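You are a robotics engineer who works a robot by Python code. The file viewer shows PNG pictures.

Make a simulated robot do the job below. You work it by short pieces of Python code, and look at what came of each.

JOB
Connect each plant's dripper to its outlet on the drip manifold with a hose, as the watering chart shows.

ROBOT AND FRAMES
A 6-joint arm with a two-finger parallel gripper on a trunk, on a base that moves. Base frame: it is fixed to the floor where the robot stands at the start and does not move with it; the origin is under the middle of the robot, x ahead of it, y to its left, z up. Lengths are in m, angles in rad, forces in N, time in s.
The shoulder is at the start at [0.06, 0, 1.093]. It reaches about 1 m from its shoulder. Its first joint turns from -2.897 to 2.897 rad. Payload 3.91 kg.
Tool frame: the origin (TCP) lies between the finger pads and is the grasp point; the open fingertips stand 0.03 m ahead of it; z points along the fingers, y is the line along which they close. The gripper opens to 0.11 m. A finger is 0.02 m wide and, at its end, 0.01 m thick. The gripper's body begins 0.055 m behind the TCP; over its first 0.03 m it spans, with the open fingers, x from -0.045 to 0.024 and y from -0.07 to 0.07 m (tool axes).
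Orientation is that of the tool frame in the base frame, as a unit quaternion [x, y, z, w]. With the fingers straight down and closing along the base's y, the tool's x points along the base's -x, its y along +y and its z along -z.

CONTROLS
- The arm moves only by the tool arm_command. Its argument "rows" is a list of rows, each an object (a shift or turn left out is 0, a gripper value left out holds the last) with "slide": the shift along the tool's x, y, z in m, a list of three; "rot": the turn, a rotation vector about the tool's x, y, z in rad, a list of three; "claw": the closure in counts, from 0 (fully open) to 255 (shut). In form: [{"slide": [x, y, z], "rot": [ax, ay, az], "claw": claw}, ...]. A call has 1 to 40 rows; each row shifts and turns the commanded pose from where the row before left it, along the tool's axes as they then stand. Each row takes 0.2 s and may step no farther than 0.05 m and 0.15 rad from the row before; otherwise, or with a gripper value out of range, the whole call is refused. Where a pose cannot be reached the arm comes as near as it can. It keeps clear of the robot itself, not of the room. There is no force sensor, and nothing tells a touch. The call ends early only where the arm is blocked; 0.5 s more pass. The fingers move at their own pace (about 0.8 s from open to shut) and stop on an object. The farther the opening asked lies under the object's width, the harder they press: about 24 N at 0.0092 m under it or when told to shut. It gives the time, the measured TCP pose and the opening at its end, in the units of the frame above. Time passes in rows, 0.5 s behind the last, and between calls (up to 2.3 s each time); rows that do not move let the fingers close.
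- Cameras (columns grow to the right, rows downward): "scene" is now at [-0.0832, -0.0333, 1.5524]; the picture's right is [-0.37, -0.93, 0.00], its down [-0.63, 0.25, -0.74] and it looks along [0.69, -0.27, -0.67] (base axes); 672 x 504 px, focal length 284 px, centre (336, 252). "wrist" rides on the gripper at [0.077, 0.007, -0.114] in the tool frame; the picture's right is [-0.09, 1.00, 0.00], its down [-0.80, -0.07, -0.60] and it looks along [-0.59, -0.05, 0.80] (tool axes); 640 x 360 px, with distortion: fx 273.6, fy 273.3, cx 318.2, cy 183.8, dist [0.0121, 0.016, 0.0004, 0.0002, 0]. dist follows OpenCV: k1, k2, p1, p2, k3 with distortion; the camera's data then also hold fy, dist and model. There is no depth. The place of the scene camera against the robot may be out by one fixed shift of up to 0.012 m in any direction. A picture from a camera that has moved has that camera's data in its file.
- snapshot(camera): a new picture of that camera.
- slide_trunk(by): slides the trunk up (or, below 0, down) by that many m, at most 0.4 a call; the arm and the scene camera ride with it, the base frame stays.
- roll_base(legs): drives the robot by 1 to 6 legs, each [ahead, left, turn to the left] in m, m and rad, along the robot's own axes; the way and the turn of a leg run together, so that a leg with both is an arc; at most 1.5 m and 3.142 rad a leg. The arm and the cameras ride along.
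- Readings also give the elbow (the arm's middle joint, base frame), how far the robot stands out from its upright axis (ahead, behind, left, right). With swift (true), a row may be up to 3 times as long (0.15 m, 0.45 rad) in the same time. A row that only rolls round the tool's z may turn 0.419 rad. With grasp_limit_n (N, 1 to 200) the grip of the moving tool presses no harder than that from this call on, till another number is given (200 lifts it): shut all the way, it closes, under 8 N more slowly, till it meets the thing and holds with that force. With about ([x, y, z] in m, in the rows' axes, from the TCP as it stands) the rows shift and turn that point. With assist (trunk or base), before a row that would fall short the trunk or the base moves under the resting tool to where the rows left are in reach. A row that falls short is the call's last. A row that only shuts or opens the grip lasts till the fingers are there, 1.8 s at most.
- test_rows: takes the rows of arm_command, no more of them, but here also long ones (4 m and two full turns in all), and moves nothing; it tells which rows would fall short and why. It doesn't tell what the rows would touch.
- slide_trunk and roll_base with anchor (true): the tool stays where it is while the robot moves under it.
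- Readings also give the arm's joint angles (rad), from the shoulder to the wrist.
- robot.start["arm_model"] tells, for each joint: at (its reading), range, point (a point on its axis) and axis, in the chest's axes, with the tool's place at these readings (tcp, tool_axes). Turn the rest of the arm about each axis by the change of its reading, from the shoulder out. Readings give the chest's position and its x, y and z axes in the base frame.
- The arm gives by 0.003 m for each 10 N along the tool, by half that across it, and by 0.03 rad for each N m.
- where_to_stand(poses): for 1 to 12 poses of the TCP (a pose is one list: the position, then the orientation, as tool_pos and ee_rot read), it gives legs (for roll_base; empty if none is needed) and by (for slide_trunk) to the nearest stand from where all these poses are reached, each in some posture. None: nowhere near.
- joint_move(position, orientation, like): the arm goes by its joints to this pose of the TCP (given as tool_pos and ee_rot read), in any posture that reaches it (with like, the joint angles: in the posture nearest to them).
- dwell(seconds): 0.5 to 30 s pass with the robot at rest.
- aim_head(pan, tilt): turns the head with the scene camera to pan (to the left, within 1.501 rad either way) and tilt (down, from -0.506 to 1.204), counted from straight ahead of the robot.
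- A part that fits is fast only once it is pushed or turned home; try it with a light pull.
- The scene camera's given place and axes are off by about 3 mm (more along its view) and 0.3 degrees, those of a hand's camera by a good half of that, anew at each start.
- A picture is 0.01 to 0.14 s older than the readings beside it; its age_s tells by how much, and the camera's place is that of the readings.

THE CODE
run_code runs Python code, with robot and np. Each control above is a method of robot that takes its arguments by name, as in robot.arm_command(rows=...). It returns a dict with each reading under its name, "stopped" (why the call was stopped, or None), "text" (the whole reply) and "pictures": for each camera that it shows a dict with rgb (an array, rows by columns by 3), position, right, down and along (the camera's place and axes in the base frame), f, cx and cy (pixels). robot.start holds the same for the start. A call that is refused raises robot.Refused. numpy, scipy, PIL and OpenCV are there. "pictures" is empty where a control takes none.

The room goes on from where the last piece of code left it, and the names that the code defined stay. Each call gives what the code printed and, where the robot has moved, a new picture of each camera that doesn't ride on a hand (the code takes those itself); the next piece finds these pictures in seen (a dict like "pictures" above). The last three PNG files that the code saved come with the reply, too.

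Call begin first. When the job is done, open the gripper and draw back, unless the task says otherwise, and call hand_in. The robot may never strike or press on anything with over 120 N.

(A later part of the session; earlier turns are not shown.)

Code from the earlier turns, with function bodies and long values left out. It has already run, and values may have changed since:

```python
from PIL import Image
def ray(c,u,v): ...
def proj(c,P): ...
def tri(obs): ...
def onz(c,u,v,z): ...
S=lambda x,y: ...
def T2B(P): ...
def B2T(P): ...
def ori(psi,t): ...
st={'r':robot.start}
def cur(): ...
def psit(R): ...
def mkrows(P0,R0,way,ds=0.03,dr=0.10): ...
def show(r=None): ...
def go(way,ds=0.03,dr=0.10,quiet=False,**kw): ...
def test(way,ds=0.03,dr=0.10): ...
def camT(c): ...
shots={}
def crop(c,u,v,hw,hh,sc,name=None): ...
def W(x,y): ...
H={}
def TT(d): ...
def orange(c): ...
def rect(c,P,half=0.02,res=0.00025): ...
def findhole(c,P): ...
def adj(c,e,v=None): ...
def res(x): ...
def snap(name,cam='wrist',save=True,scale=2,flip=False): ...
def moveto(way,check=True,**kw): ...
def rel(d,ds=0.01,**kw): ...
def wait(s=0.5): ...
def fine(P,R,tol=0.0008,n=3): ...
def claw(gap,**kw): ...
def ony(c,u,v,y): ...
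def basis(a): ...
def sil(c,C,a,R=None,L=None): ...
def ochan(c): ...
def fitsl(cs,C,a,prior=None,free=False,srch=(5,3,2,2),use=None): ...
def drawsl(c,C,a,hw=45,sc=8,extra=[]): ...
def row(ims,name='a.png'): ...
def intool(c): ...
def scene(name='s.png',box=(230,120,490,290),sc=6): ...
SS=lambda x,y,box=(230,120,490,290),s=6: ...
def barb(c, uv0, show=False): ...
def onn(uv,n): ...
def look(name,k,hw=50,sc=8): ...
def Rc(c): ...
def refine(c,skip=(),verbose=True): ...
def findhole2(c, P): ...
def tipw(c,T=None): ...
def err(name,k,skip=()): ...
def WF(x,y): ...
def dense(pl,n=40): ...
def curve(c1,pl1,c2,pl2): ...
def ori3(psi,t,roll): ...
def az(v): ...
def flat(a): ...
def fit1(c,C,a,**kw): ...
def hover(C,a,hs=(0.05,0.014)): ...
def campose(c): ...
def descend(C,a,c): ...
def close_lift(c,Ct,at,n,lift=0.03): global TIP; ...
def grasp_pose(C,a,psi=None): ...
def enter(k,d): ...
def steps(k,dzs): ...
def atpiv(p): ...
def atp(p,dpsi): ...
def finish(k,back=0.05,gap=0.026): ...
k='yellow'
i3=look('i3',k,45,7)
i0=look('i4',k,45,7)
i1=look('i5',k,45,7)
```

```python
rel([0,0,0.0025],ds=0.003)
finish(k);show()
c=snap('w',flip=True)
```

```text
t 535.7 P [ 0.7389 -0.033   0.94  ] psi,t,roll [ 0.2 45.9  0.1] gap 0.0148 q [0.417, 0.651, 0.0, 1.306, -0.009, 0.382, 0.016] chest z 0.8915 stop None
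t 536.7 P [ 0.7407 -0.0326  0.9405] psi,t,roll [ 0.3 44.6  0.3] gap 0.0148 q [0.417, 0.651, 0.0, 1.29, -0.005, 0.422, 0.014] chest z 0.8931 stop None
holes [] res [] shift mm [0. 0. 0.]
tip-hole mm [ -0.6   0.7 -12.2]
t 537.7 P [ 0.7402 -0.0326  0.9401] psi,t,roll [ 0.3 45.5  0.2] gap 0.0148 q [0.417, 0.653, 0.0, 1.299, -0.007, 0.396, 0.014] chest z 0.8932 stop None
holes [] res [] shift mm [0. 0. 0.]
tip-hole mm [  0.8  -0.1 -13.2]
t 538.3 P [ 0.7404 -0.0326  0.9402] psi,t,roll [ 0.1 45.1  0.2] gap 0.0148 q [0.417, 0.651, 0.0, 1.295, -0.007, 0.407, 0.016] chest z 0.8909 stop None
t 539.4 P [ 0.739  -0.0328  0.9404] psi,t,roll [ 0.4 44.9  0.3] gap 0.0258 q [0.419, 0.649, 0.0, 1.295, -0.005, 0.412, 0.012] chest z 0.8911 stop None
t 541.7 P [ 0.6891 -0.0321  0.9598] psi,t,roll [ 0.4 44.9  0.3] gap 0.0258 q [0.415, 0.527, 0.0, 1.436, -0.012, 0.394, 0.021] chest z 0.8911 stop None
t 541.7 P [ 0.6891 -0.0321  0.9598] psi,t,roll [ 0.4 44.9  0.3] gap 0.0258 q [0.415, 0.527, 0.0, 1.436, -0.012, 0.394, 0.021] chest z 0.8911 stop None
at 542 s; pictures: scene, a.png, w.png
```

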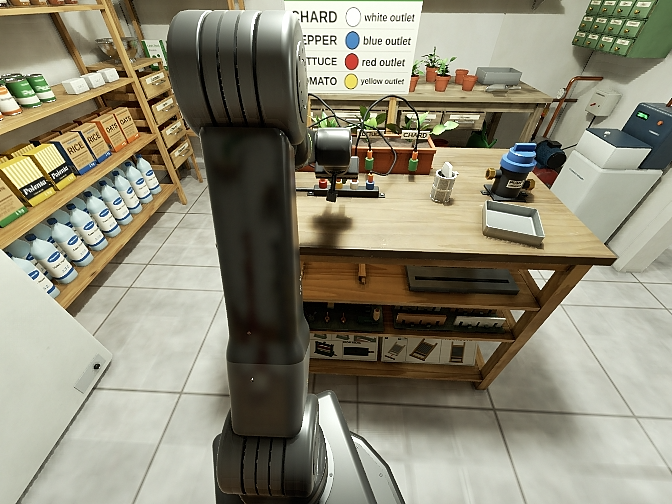

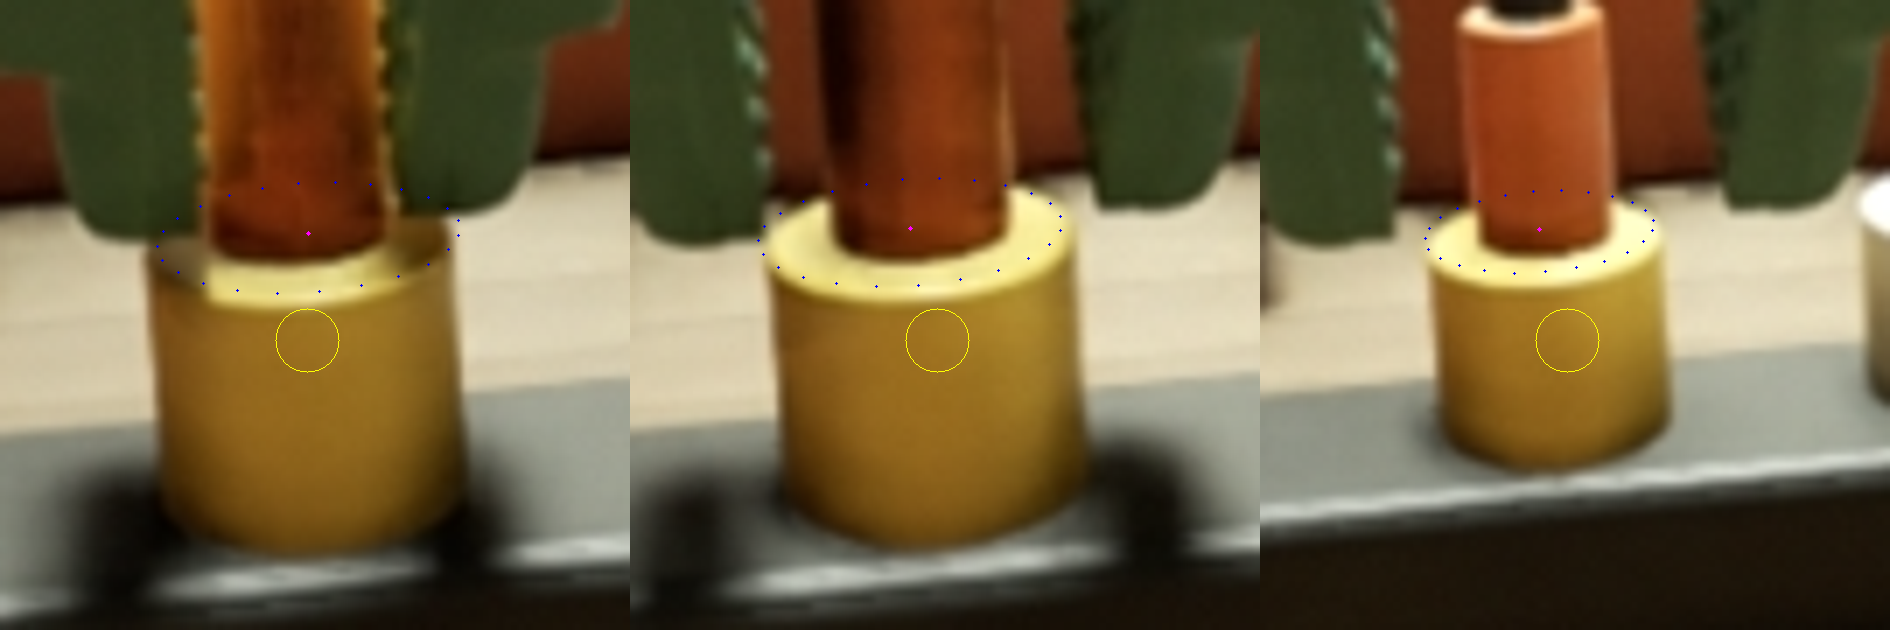

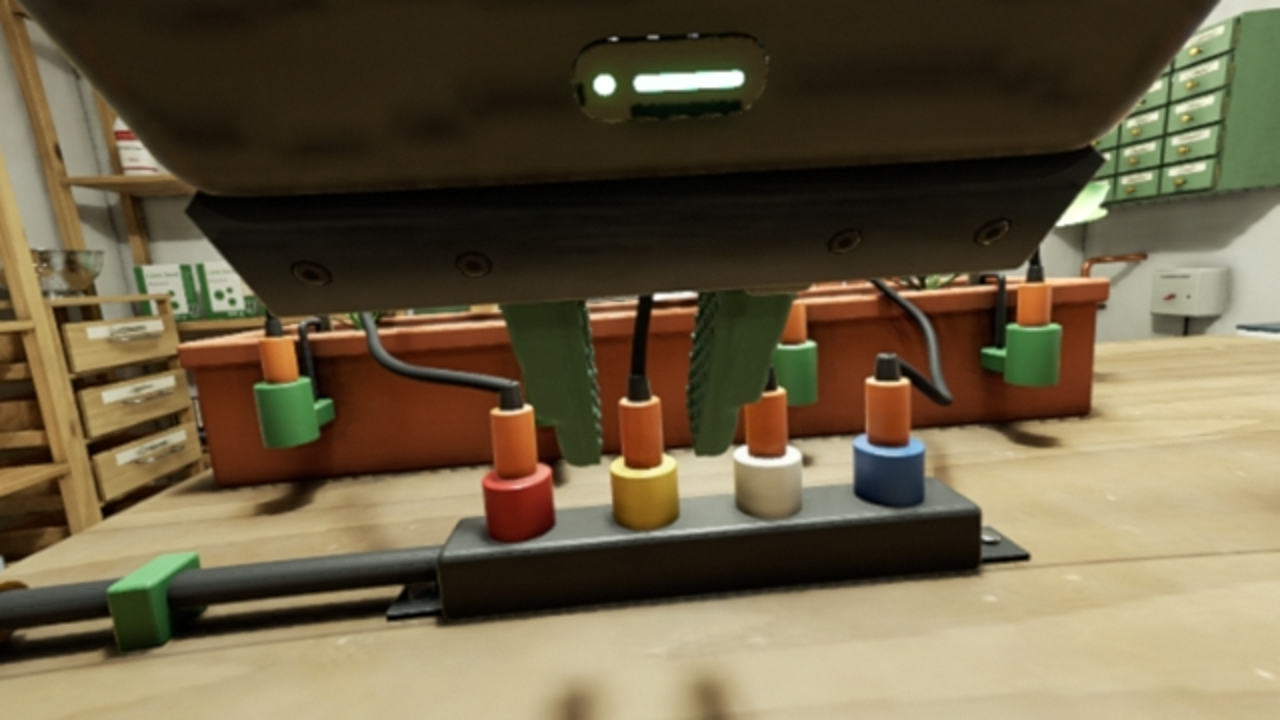

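```python
moveto([(np.array([0.62,-0.04,1.0]),ori(0,45))],ds=0.012);claw(0.11)
c=snap('f1',flip=True,scale=3)
moveto([(np.array([0.56,0.08,1.02]),ori(-10,40)),(np.array([0.53,0.22,1.02]),ori(-30,40))],ds=0.02);show()
c=snap('f2',flip=True)
scene(box=(240,70,480,230),sc=7)
```

```text
t 543.4 P [ 0.6209 -0.0408  1.0007] psi,t,roll [-0.1 45.1 -0.2] gap 0.0258 q [0.429, 0.342, 0.0, 1.573, -0.014, 0.442, 0.012] chest z 0.8931 stop None
t 545.0 P [ 0.6208 -0.0416  1.0018] psi,t,roll [-0.2 44.7 -0.2] gap 0.1104 q [0.429, 0.34, 0.0, 1.569, -0.012, 0.45, 0.012] chest z 0.8931 stop None
t 549.0 P [0.5298 0.2212 1.0157] psi,t,roll [-30.   40.4  -0. ] gap 0.1104 q [-0.304, 0.374, 0.0, 1.578, -0.773, 1.084, 1.599] chest z 0.8923 stop None
t 549.0 P [0.5298 0.2212 1.0157] psi,t,roll [-30.   40.4  -0. ] gap 0.1104 q [-0.304, 0.374, 0.0, 1.578, -0.773, 1.084, 1.599] chest z 0.8923 stop None
at 549 s; pictures: scene, f1.png, f2.png, s.png
```

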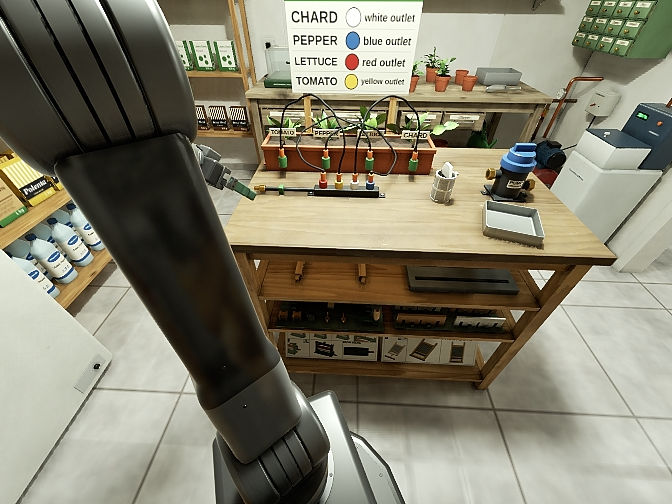

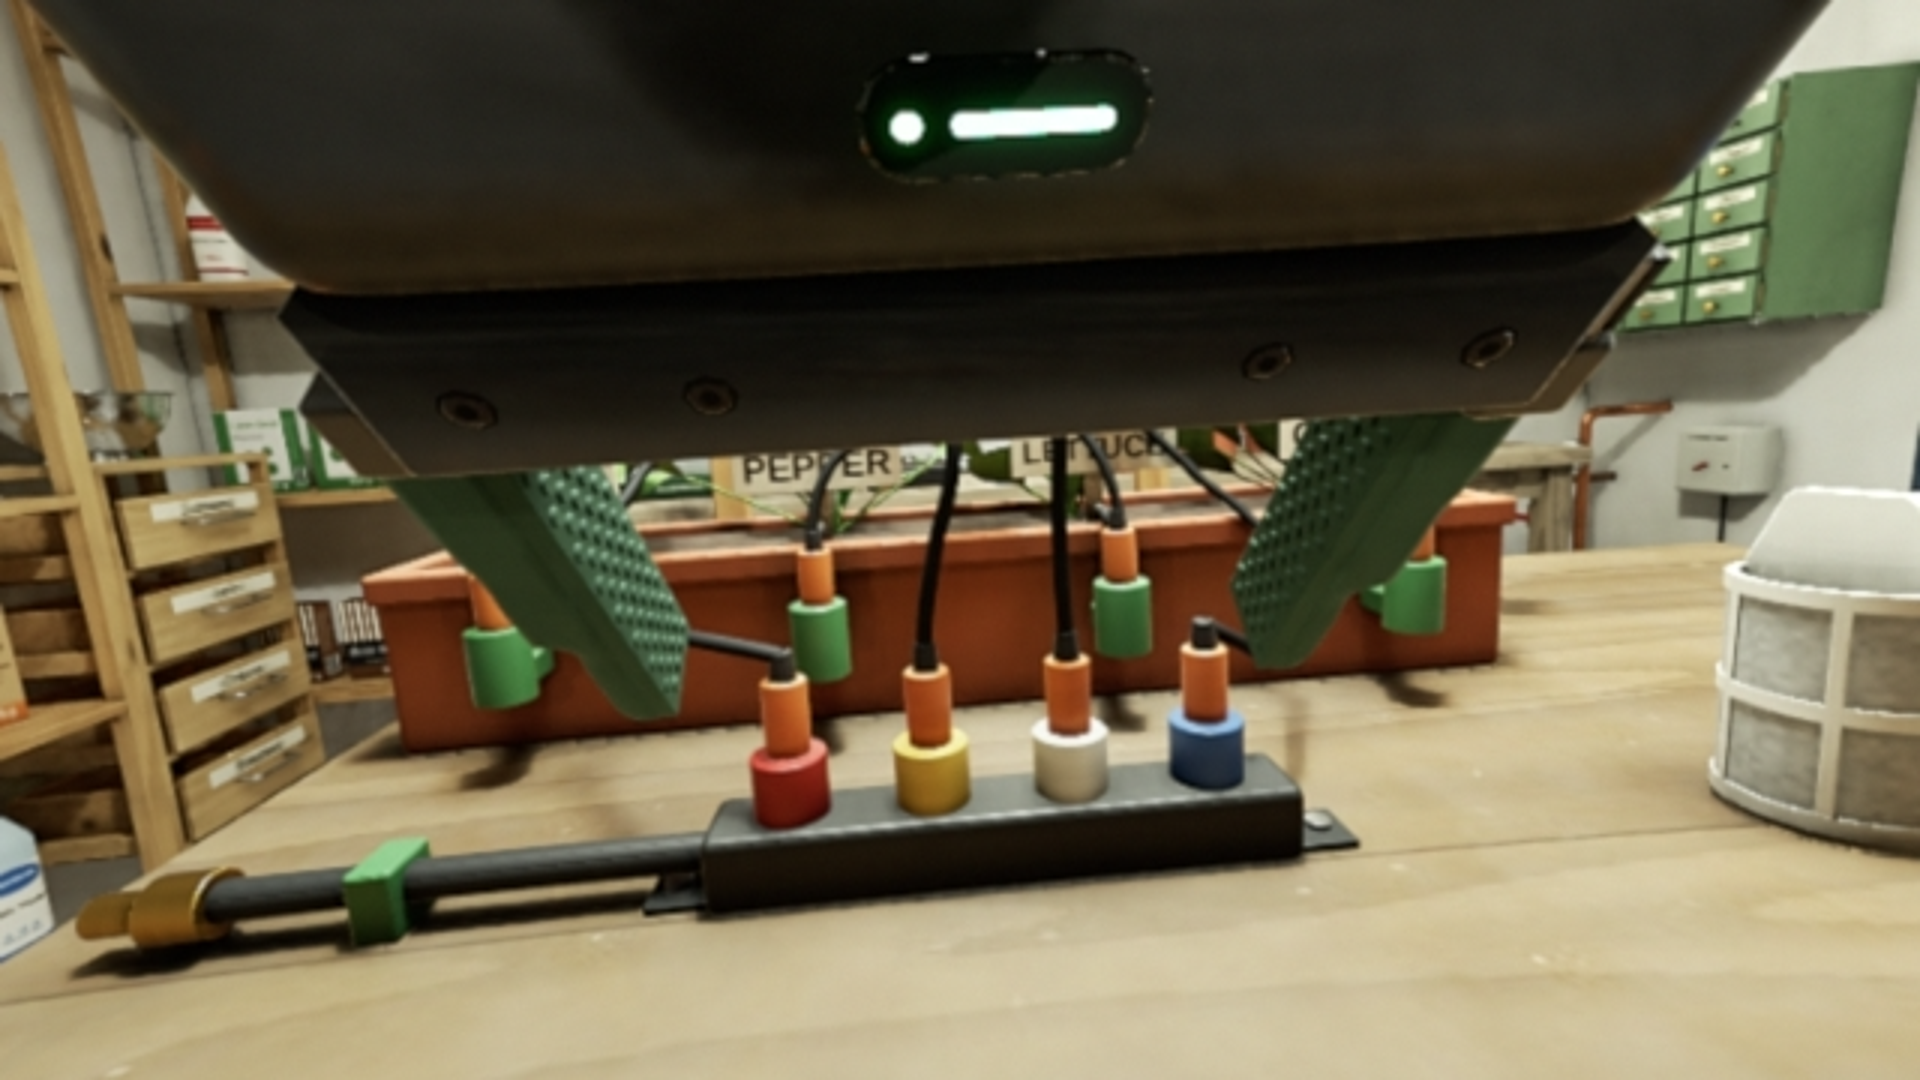

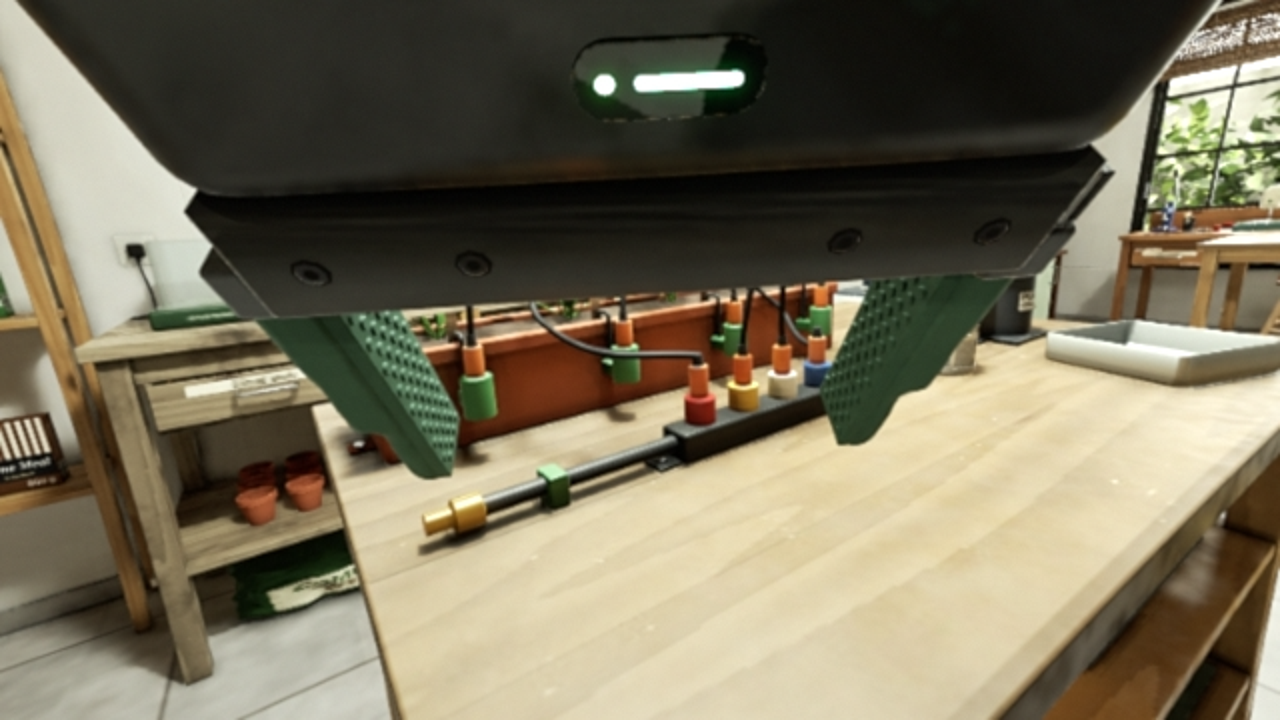

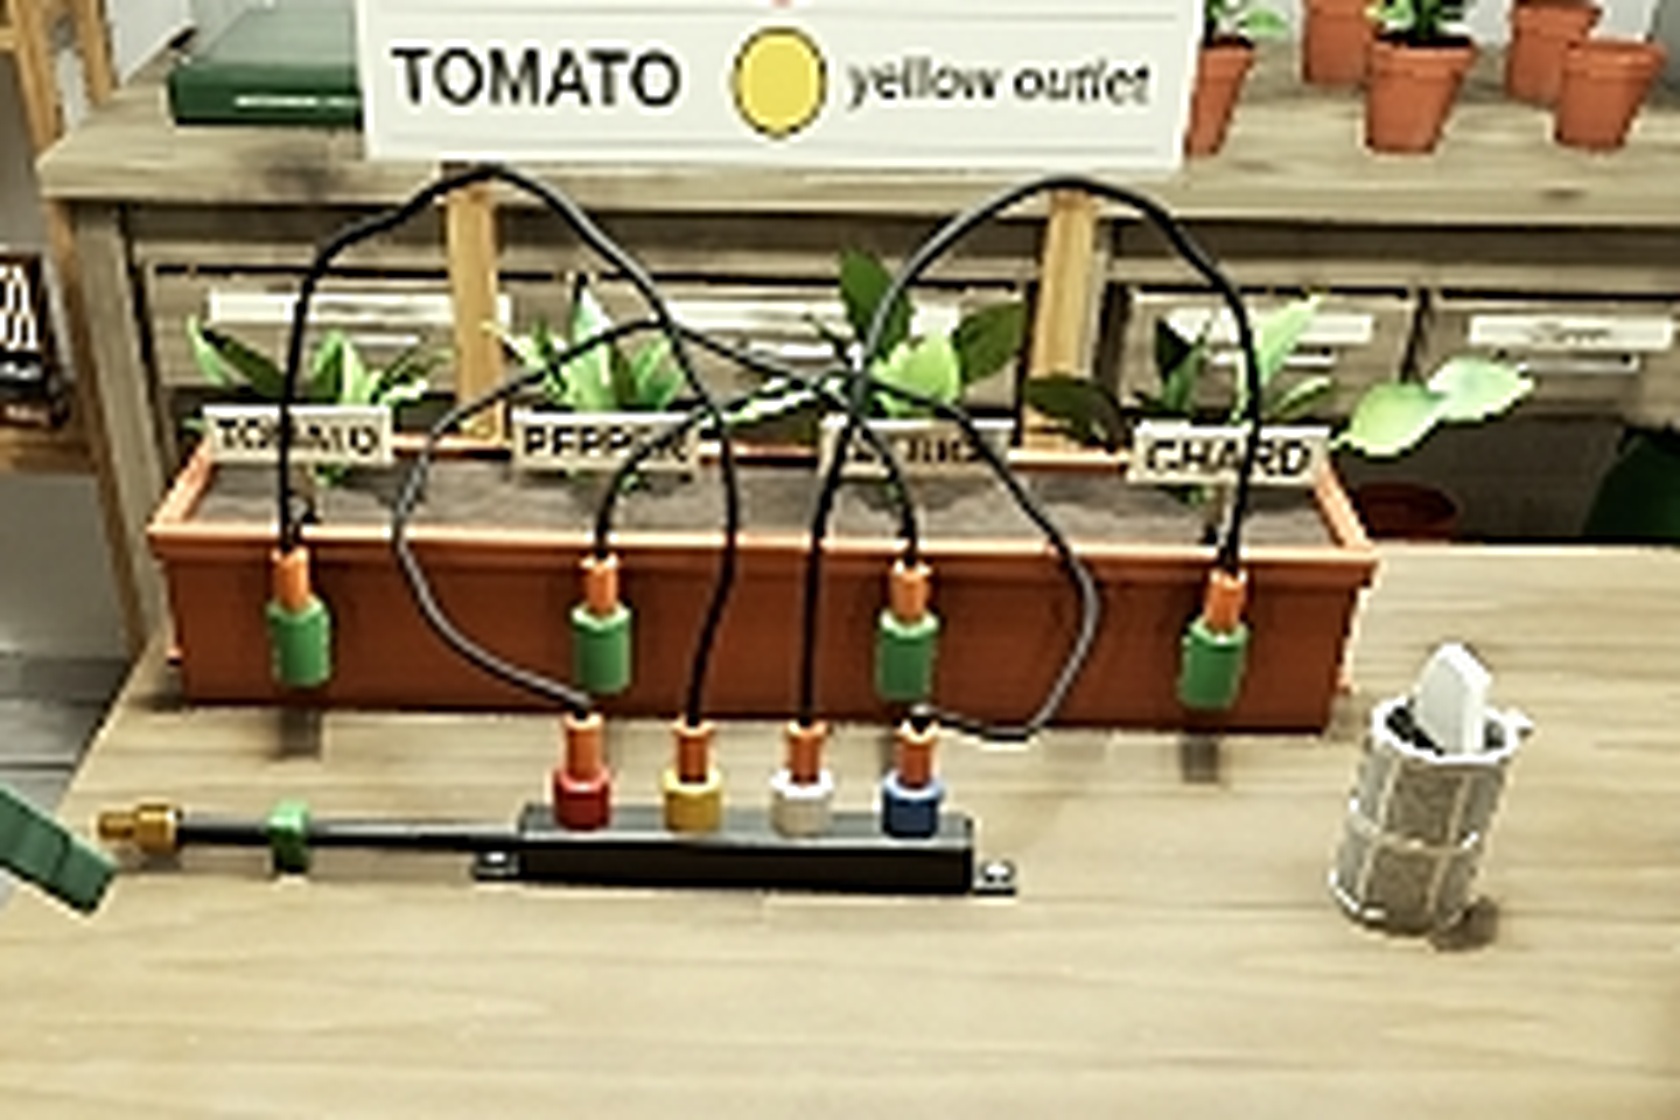

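```python
shots['sc0']=shots['sc']
moveto([(np.array([0.60,0.14,1.06]),ori(0,55)),(np.array([0.68,0.10,1.06]),ori(0,60))],ds=0.02);show()
c=snap('g1',flip=True)
moveto([(np.array([0.62,0.0,1.06]),ori(0,55)),(np.array([0.62,-0.15,1.06]),ori(0,55)),(np.array([0.68,-0.19,1.06]),ori(0,60))],ds=0.02);show()
c=snap('g2',flip=True)
moveto([(np.array([0.66,-0.20,0.99]),ori(10,55))],ds=0.02);show()
c=snap('g3',flip=True)
```

```text
t 551.7 P [0.6796 0.0973 1.0625] psi,t,roll [-0.  59.8  0.2] gap 0.1104 q [0.199, 0.4, 0.0, 1.597, -1.052, 0.229, 1.162] chest z 0.8923 stop None
t 551.7 P [0.6796 0.0973 1.0625] psi,t,roll [-0.  59.8  0.2] gap 0.1104 q [0.199, 0.4, 0.0, 1.597, -1.052, 0.229, 1.162] chest z 0.8923 stop None
t 556.2 P [ 0.6805 -0.1855  1.0588] psi,t,roll [ 0.1 60.2  0.1] gap 0.1104 q [0.763, 0.461, 0.0, 1.248, 0.635, 0.494, -0.745] chest z 0.8927 stop None
t 556.2 P [ 0.6805 -0.1855  1.0588] psi,t,roll [ 0.1 60.2  0.1] gap 0.1104 q [0.763, 0.461, 0.0, 1.248, 0.635, 0.494, -0.745] chest z 0.8927 stop None
t 557.5 P [ 0.658  -0.2021  0.9921] psi,t,roll [ 9.8 54.7 -0.1] gap 0.1104 q [0.873, 0.534, 0.0, 1.264, 0.852, 0.674, -1.117] chest z 0.8928 stop None
t 557.5 P [ 0.658  -0.2021  0.9921] psi,t,roll [ 9.8 54.7 -0.1] gap 0.1104 q [0.873, 0.534, 0.0, 1.264, 0.852, 0.674, -1.117] chest z 0.8928 stop None
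at 557 s; pictures: scene, g1.png, g2.png, g3.png
```

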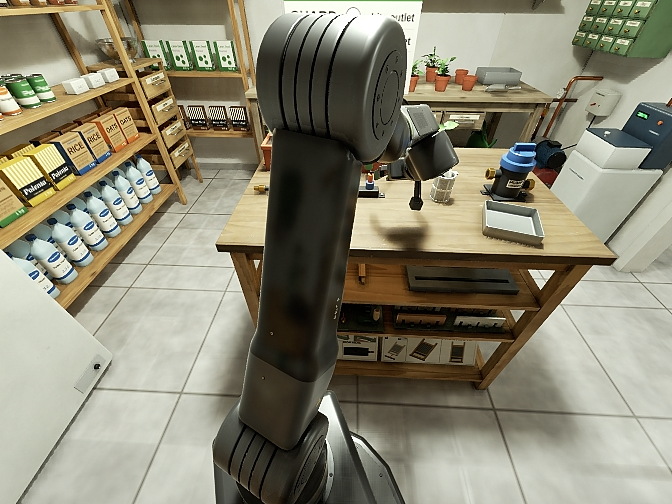

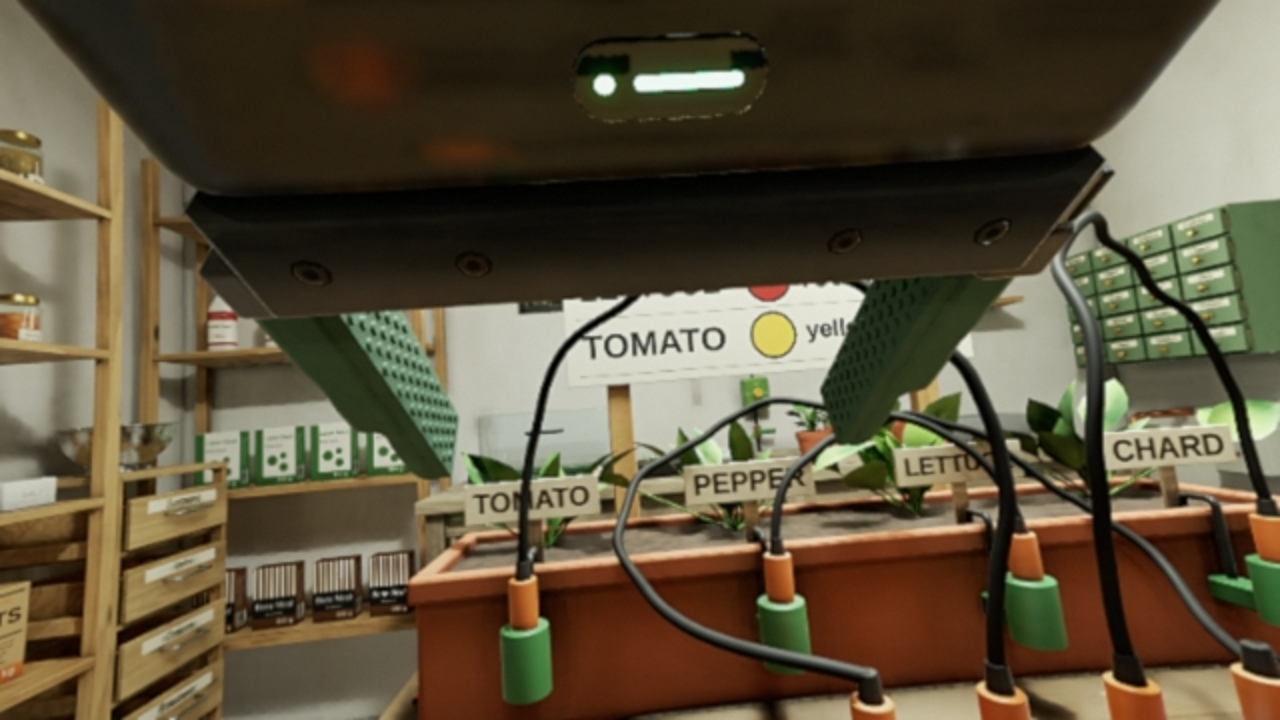

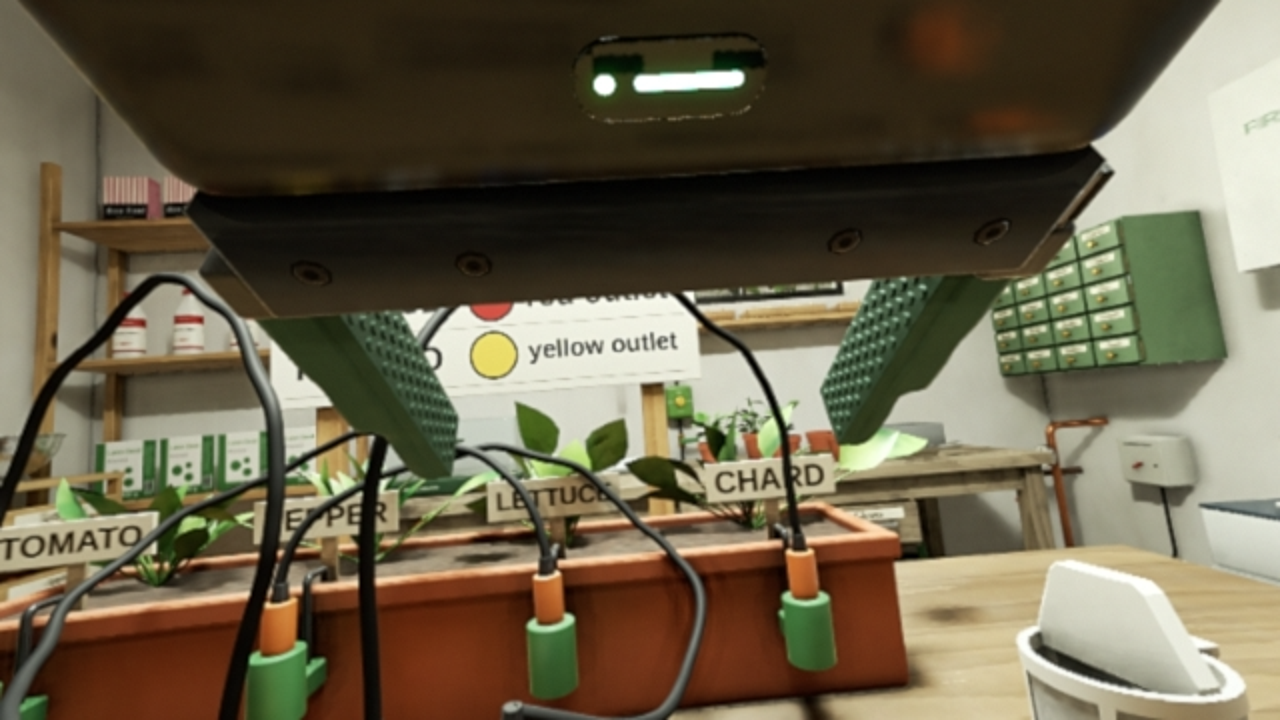

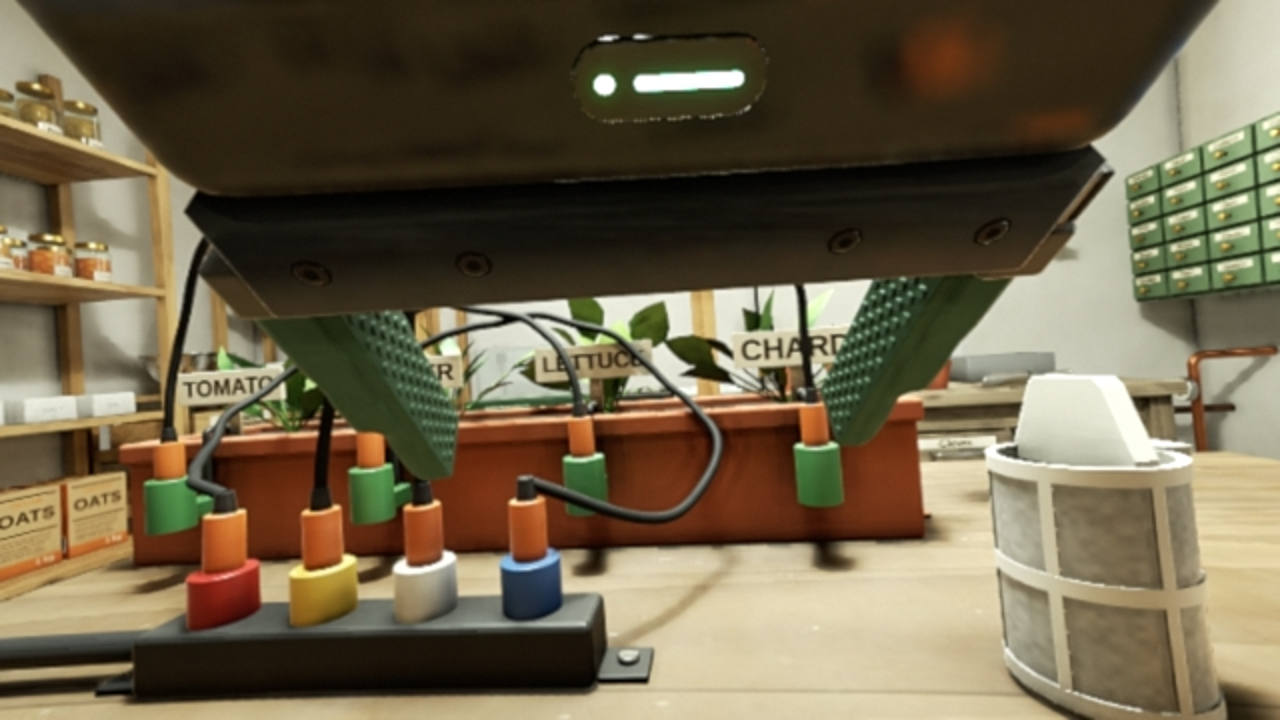

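```python
S7=lambda x,y:(240+(x+.5)/7-.5,70+(y+.5)/7-.5)
As=[S7(*q) for q in [(920,715),(960,728),(1010,738),(1040,728),(1070,680),(1095,615),(1085,575),(1050,525),(1000,455),(960,410),(900,385),(850,378),(800,388),(720,420),(650,455),(610,500),(600,550)]]
Aw=[WF(*q) for q in [(530,485),(570,497),(610,511),(650,517),(680,510),(703,482),(718,445),(708,420),(680,392),(640,355),(600,331),(550,318),(510,319),(460,330),(425,345)]]
print('A');cA=curve(shots['g3'],Aw,shots['sc0'],As)
Bs=[S7(*q) for q in [(585,705),(530,680),(480,662),(440,635),(410,580),(398,530),(415,470),(450,420),(520,380),(600,340),(650,322),(700,338),(780,365),(840,390),(885,450),(910,510),(910,555)]]
Bw=[WF(*q) for q in [(868,676),(820,666),(770,655),(720,642),(680,622),(645,588),(620,548),(622,515),(640,475),(690,445),(740,415),(775,400),(820,405)]]
print('B');cB=curve(shots['g1'],Bw,shots['sc0'],Bs)
```

```text
A
[ 0.7576 -0.1344  0.943 ] 0.0
[ 0.7616 -0.1513  0.936 ] 0.1
[ 0.7809 -0.1654  0.9239] 0.1
[ 0.7979 -0.1825  0.9155] 0.1
[ 3.017  -0.0345  0.3116] 0.1
[ 0.846  -0.2093  0.9215] 0.0
[ 1.059  -0.2203  0.9091] 0.1
[ 0.8588 -0.2147  0.9565] 0.0
[ 0.92   -0.195   0.9712] 0.1
[ 0.7198 -0.193   0.9976] 0.0
[ 0.6848 -0.1855  1.0054] 0.0
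[ 0.6566 -0.1781  1.008 ] 0.0
[ 0.9055 -0.0748  1.0329] 0.2
[ 0.6292 -0.1664  1.0044] 0.1
[ 0.6279 -0.1591  1.0017] 0.0
B
[0.7505 0.0218 0.9511] 0.0
[0.7639 0.0347 0.9498] 0.1
[0.7754 0.0511 0.9504] 0.0
[0.7844 0.0697 0.9536] 0.1
[0.7933 0.0853 0.9599] 0.3
[0.8206 0.099  0.967 ] 0.3
[0.851  0.1103 0.9796] 0.1
[0.8692 0.108  0.9936] 0.0
[0.9222 0.0942 1.0094] 0.0
[0.9383 0.0562 1.0256] 0.0
[0.9354 0.0185 1.0442] 0.0
[ 0.9278 -0.0058  1.053 ] 0.1
[0.6414 0.068  1.0522] 0.1
at 557 s; pictures: none, as the robot has not moved
```

```python
A1=[WF(*q) for q in [(1245,655),(1220,637),(1197,612),(1170,572),(1140,542),(1110,522),(1080,502),(1040,478),(1010,458),(950,426),(900,415),(850,425),(800,465),(777,510),(775,550)]]
A2=[WF(*q) for q in [(513,710),(550,713),(600,718),(640,719),(665,712),(685,680),(700,620),(695,580),(670,550),(620,505),(570,465),(520,452),(490,446),(450,452),(400,468),(340,497),(295,545),(280,590)]]
print('g3-g1');cA=curve(shots['g3'],Aw[5:],shots['g1'],A1)
print('g3-g2');cA2=curve(shots['g3'],Aw,shots['g2'],A2)
```

```text
g3-g1
[ 0.8589 -0.2089  0.9185] 0.2
[ 0.8854 -0.2198  0.9367] 0.0
[ 0.8994 -0.2142  0.952 ] 0.1
[ 0.9101 -0.1956  0.9717] 0.0
[ 0.9258 -0.1666  1.0003] 0.1
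[ 1.0295 -0.1167  1.0271] 0.0
[ 0.9211 -0.1005  1.0329] 0.0
[ 0.8619 -0.0911  1.0288] 0.1
[ 0.8114 -0.0804  1.0198] 0.1
[ 0.7807 -0.0759  1.011 ] 0.1
g3-g2
[ 0.099  -0.3668  1.0863] 0.4
[ 0.2015 -0.3065  1.0719] 0.0
[ 0.8027 -0.1609  0.9179] 0.1
[ 0.2846 -0.249   1.0615] 0.0
[ 0.2723 -0.2368  1.0623] 0.1
[ 0.1459 -0.2294  1.0787] 0.1
[ 0.8946 -0.2197  0.9351] 0.2
[ 0.8534 -0.2146  0.9571] 0.3
[ 0.8958 -0.1964  0.9726] 0.0
[ 0.8743 -0.1732  0.9996] 0.0
[ 0.6577 -0.1909  1.0038] 0.1
[ 0.9211 -0.1005  1.0329] 0.0
[ 0.6279 -0.178   1.0058] 0.0
[ 0.6342 -0.1641  1.0048] 0.0
[ 0.8876 -0.0179  1.0175] 0.4
at 557 s; pictures: none, as the robot has not moved
```

```python
moveto([(np.array([0.60,-0.15,1.05]),ori(0,50)),(np.array([0.55,0.05,1.06]),ori(-10,42)),(np.array([0.47,0.25,1.08]),ori(-25,35))],ds=0.02)
st['r']=robot.dwell(seconds=8);show()
c=scene(box=(240,70,480,230),sc=7)
s0=robot.start['pictures']['scene']['rgb']
Image.fromarray(np.concatenate([s0[60:300,220:620],c['rgb'][60:300,220:620]],0)).resize((1200,1440),Image.LANCZOS).save('cmp.png')
# close-ups of all eight fittings from the last wrist views
pts={'tomato':('g1',(0.875,0.170,0.94)),'pepper':('g1',(0.875,0.019,0.94)),'lettuce':('g2',(0.875,-0.131,0.94)),'chard':('g2',(0.875,-0.281,0.94))}
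pts.update({k:('f1',H[k]+[0,0,0.005]) for k in ['red','yellow','white','blue']})
ims=[crop(shots[n],*proj(shots[n],np.array(p)),25,35,7).rotate(180) for n,p in pts.values()]
Image.fromarray(np.concatenate([np.concatenate([np.array(i) for i in ims[:4]],1),np.concatenate([np.array(i) for i in ims[4:]],1)],0)).save('all.png')
```

```text
t 563.4 P [0.4701 0.2505 1.0776] psi,t,roll [-24.9  35.3   0.2] gap 0.1104 q [-0.429, 0.246, 0.0, 1.503, -0.621, 1.262, 1.45] chest z 0.8916 stop None
t 571.4 P [0.4691 0.2512 1.0776] psi,t,roll [-24.9  35.3   0.3] gap 0.1104 q [-0.429, 0.246, 0.0, 1.501, -0.621, 1.264, 1.449] chest z 0.8916 stop None
at 571 s; pictures: scene, s.png, cmp.png, all.png
```

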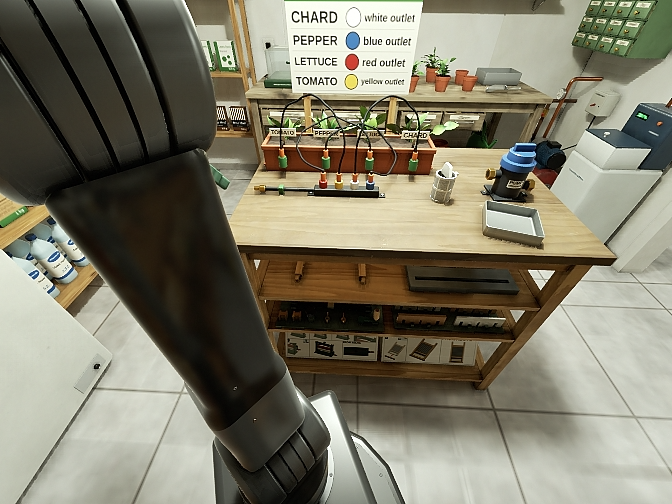

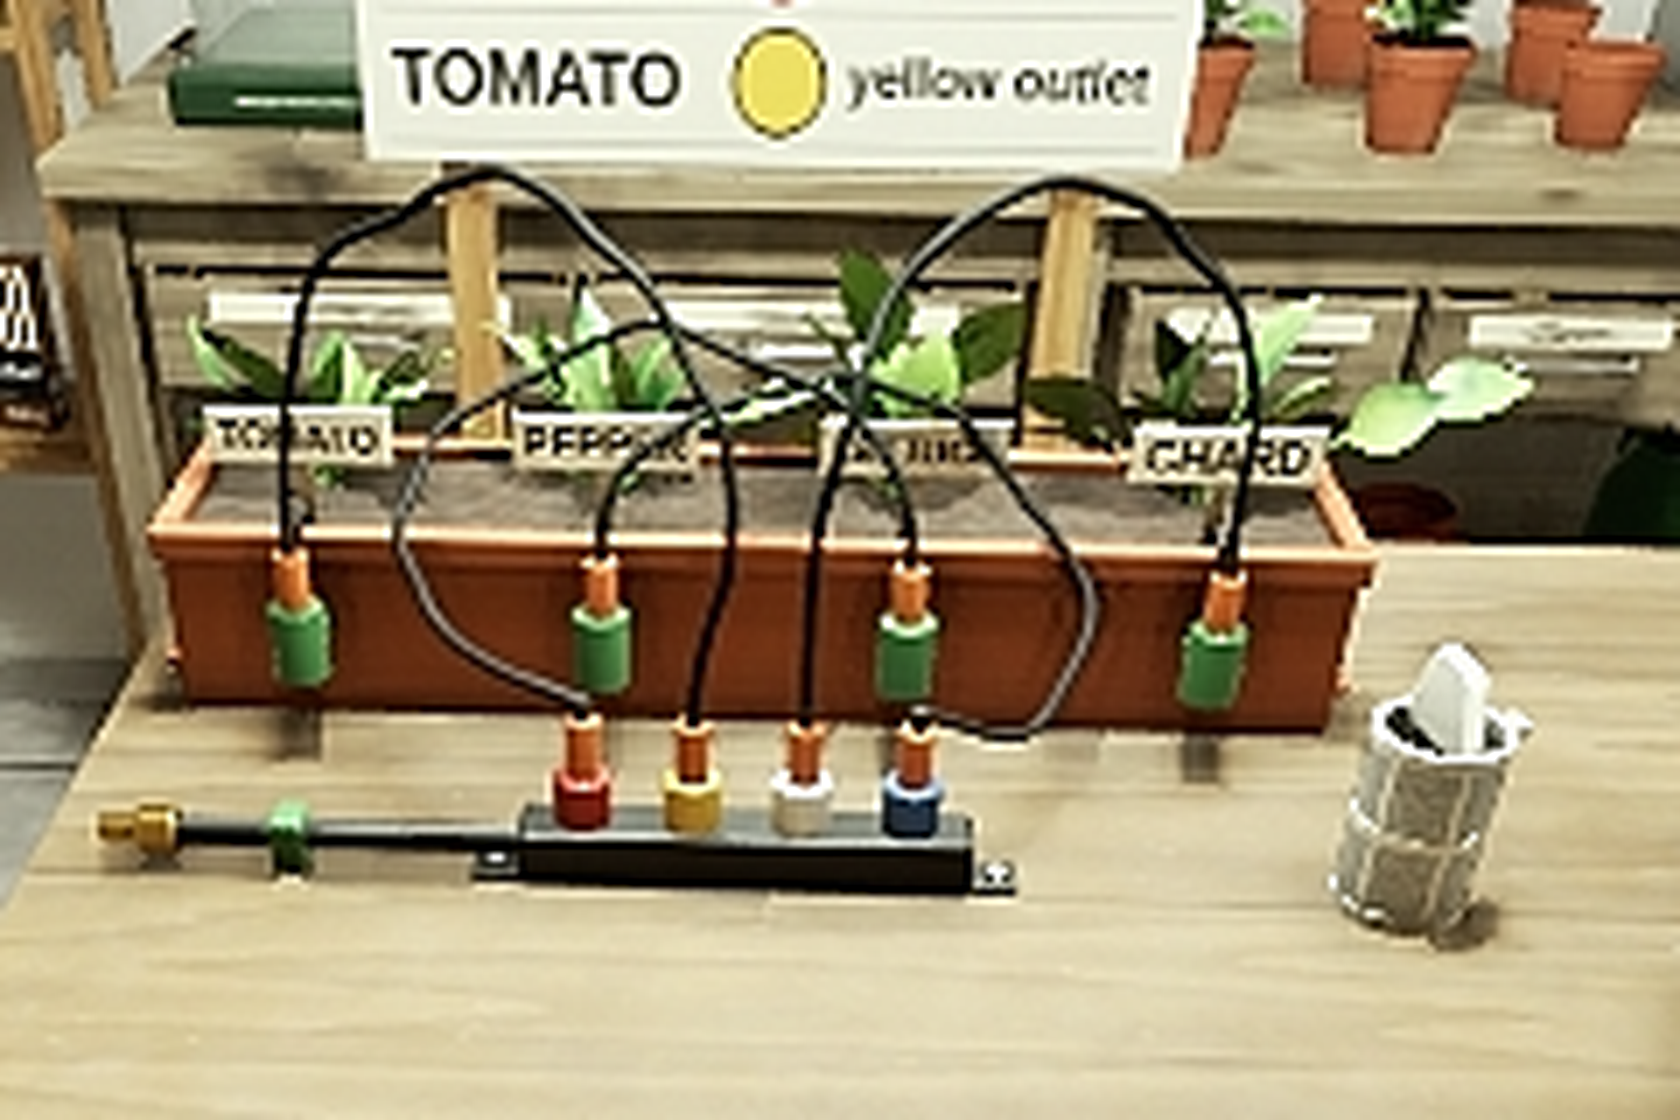

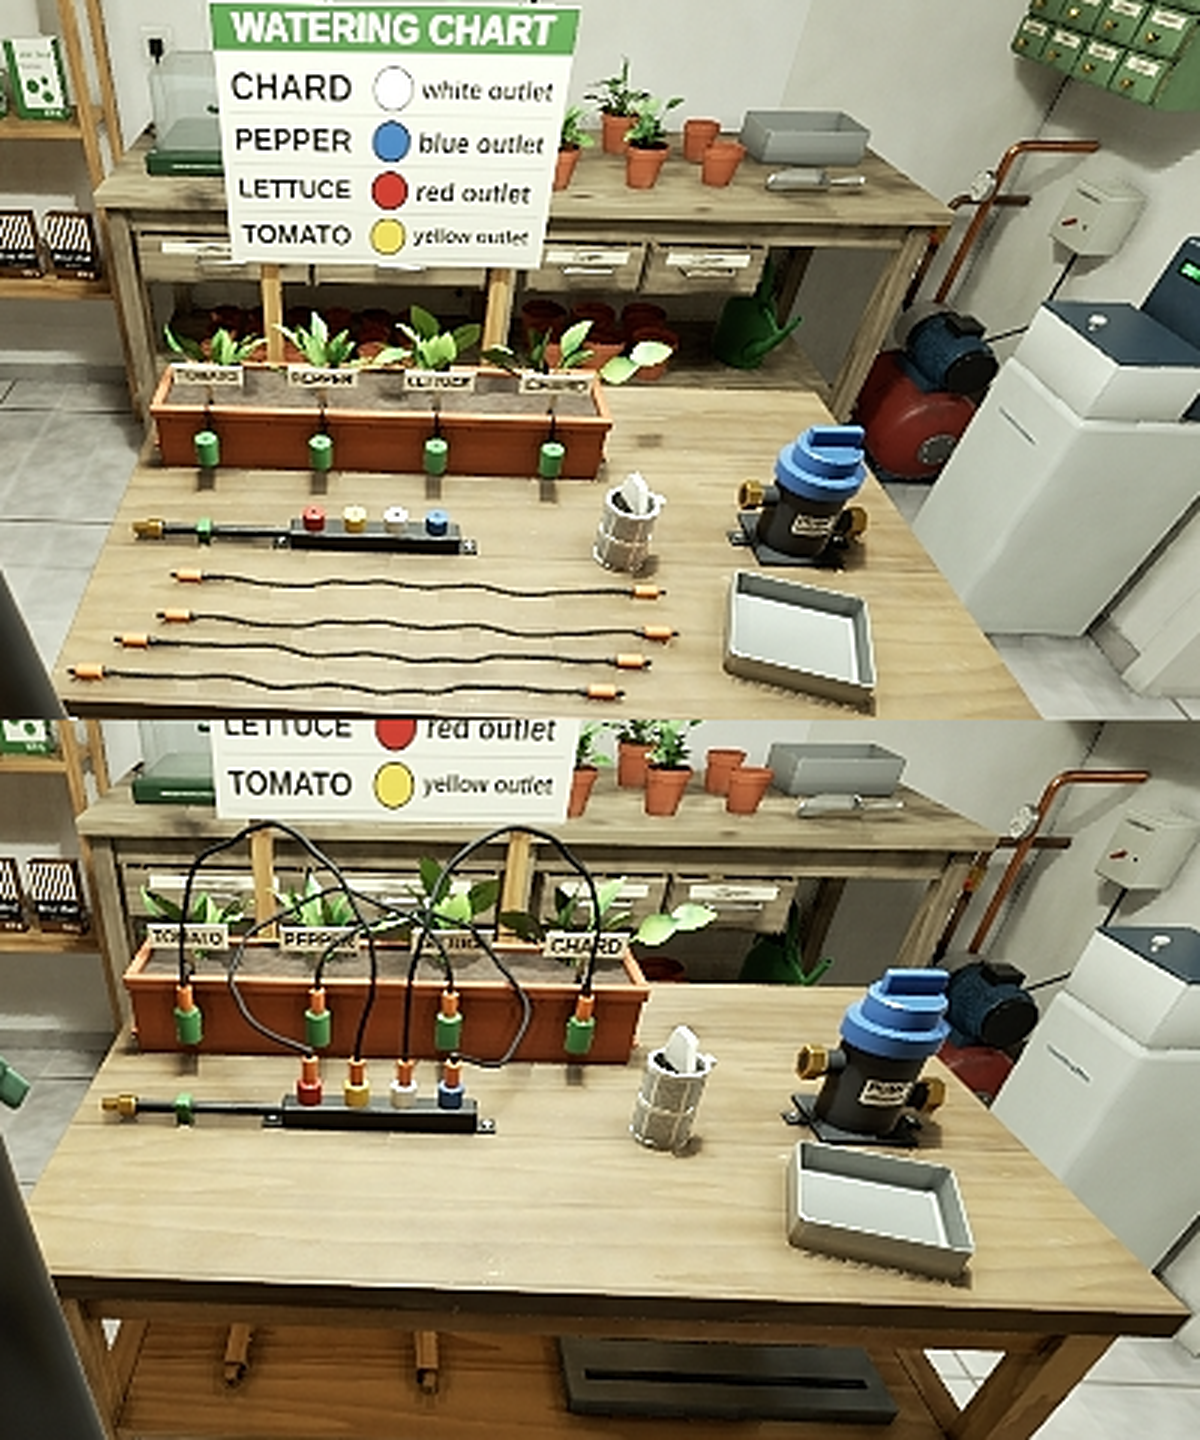

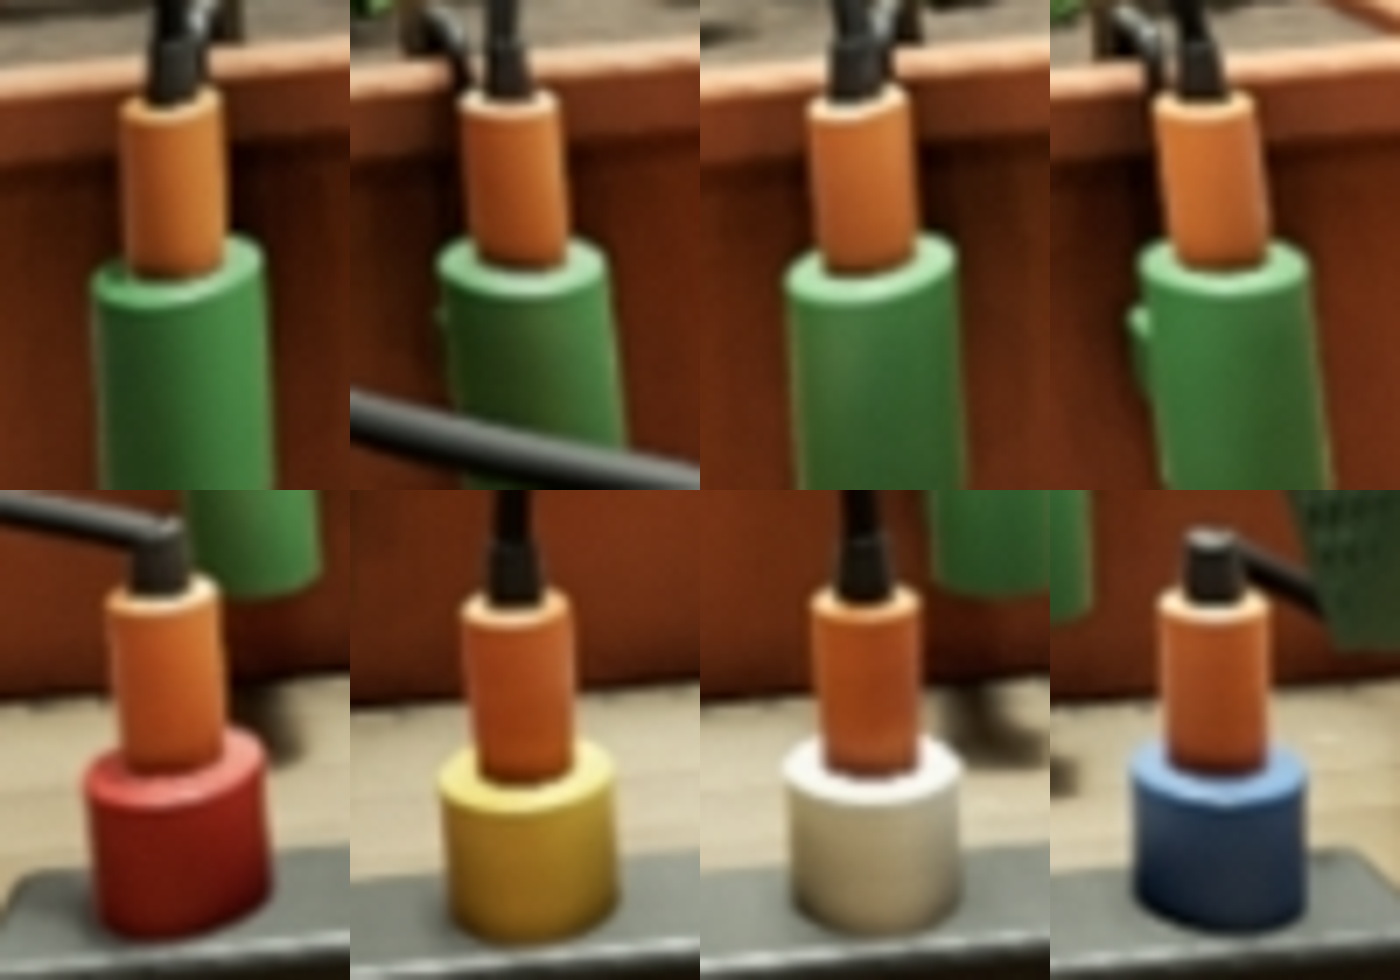

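Request:
hand_in()

```text
Handed in.
```

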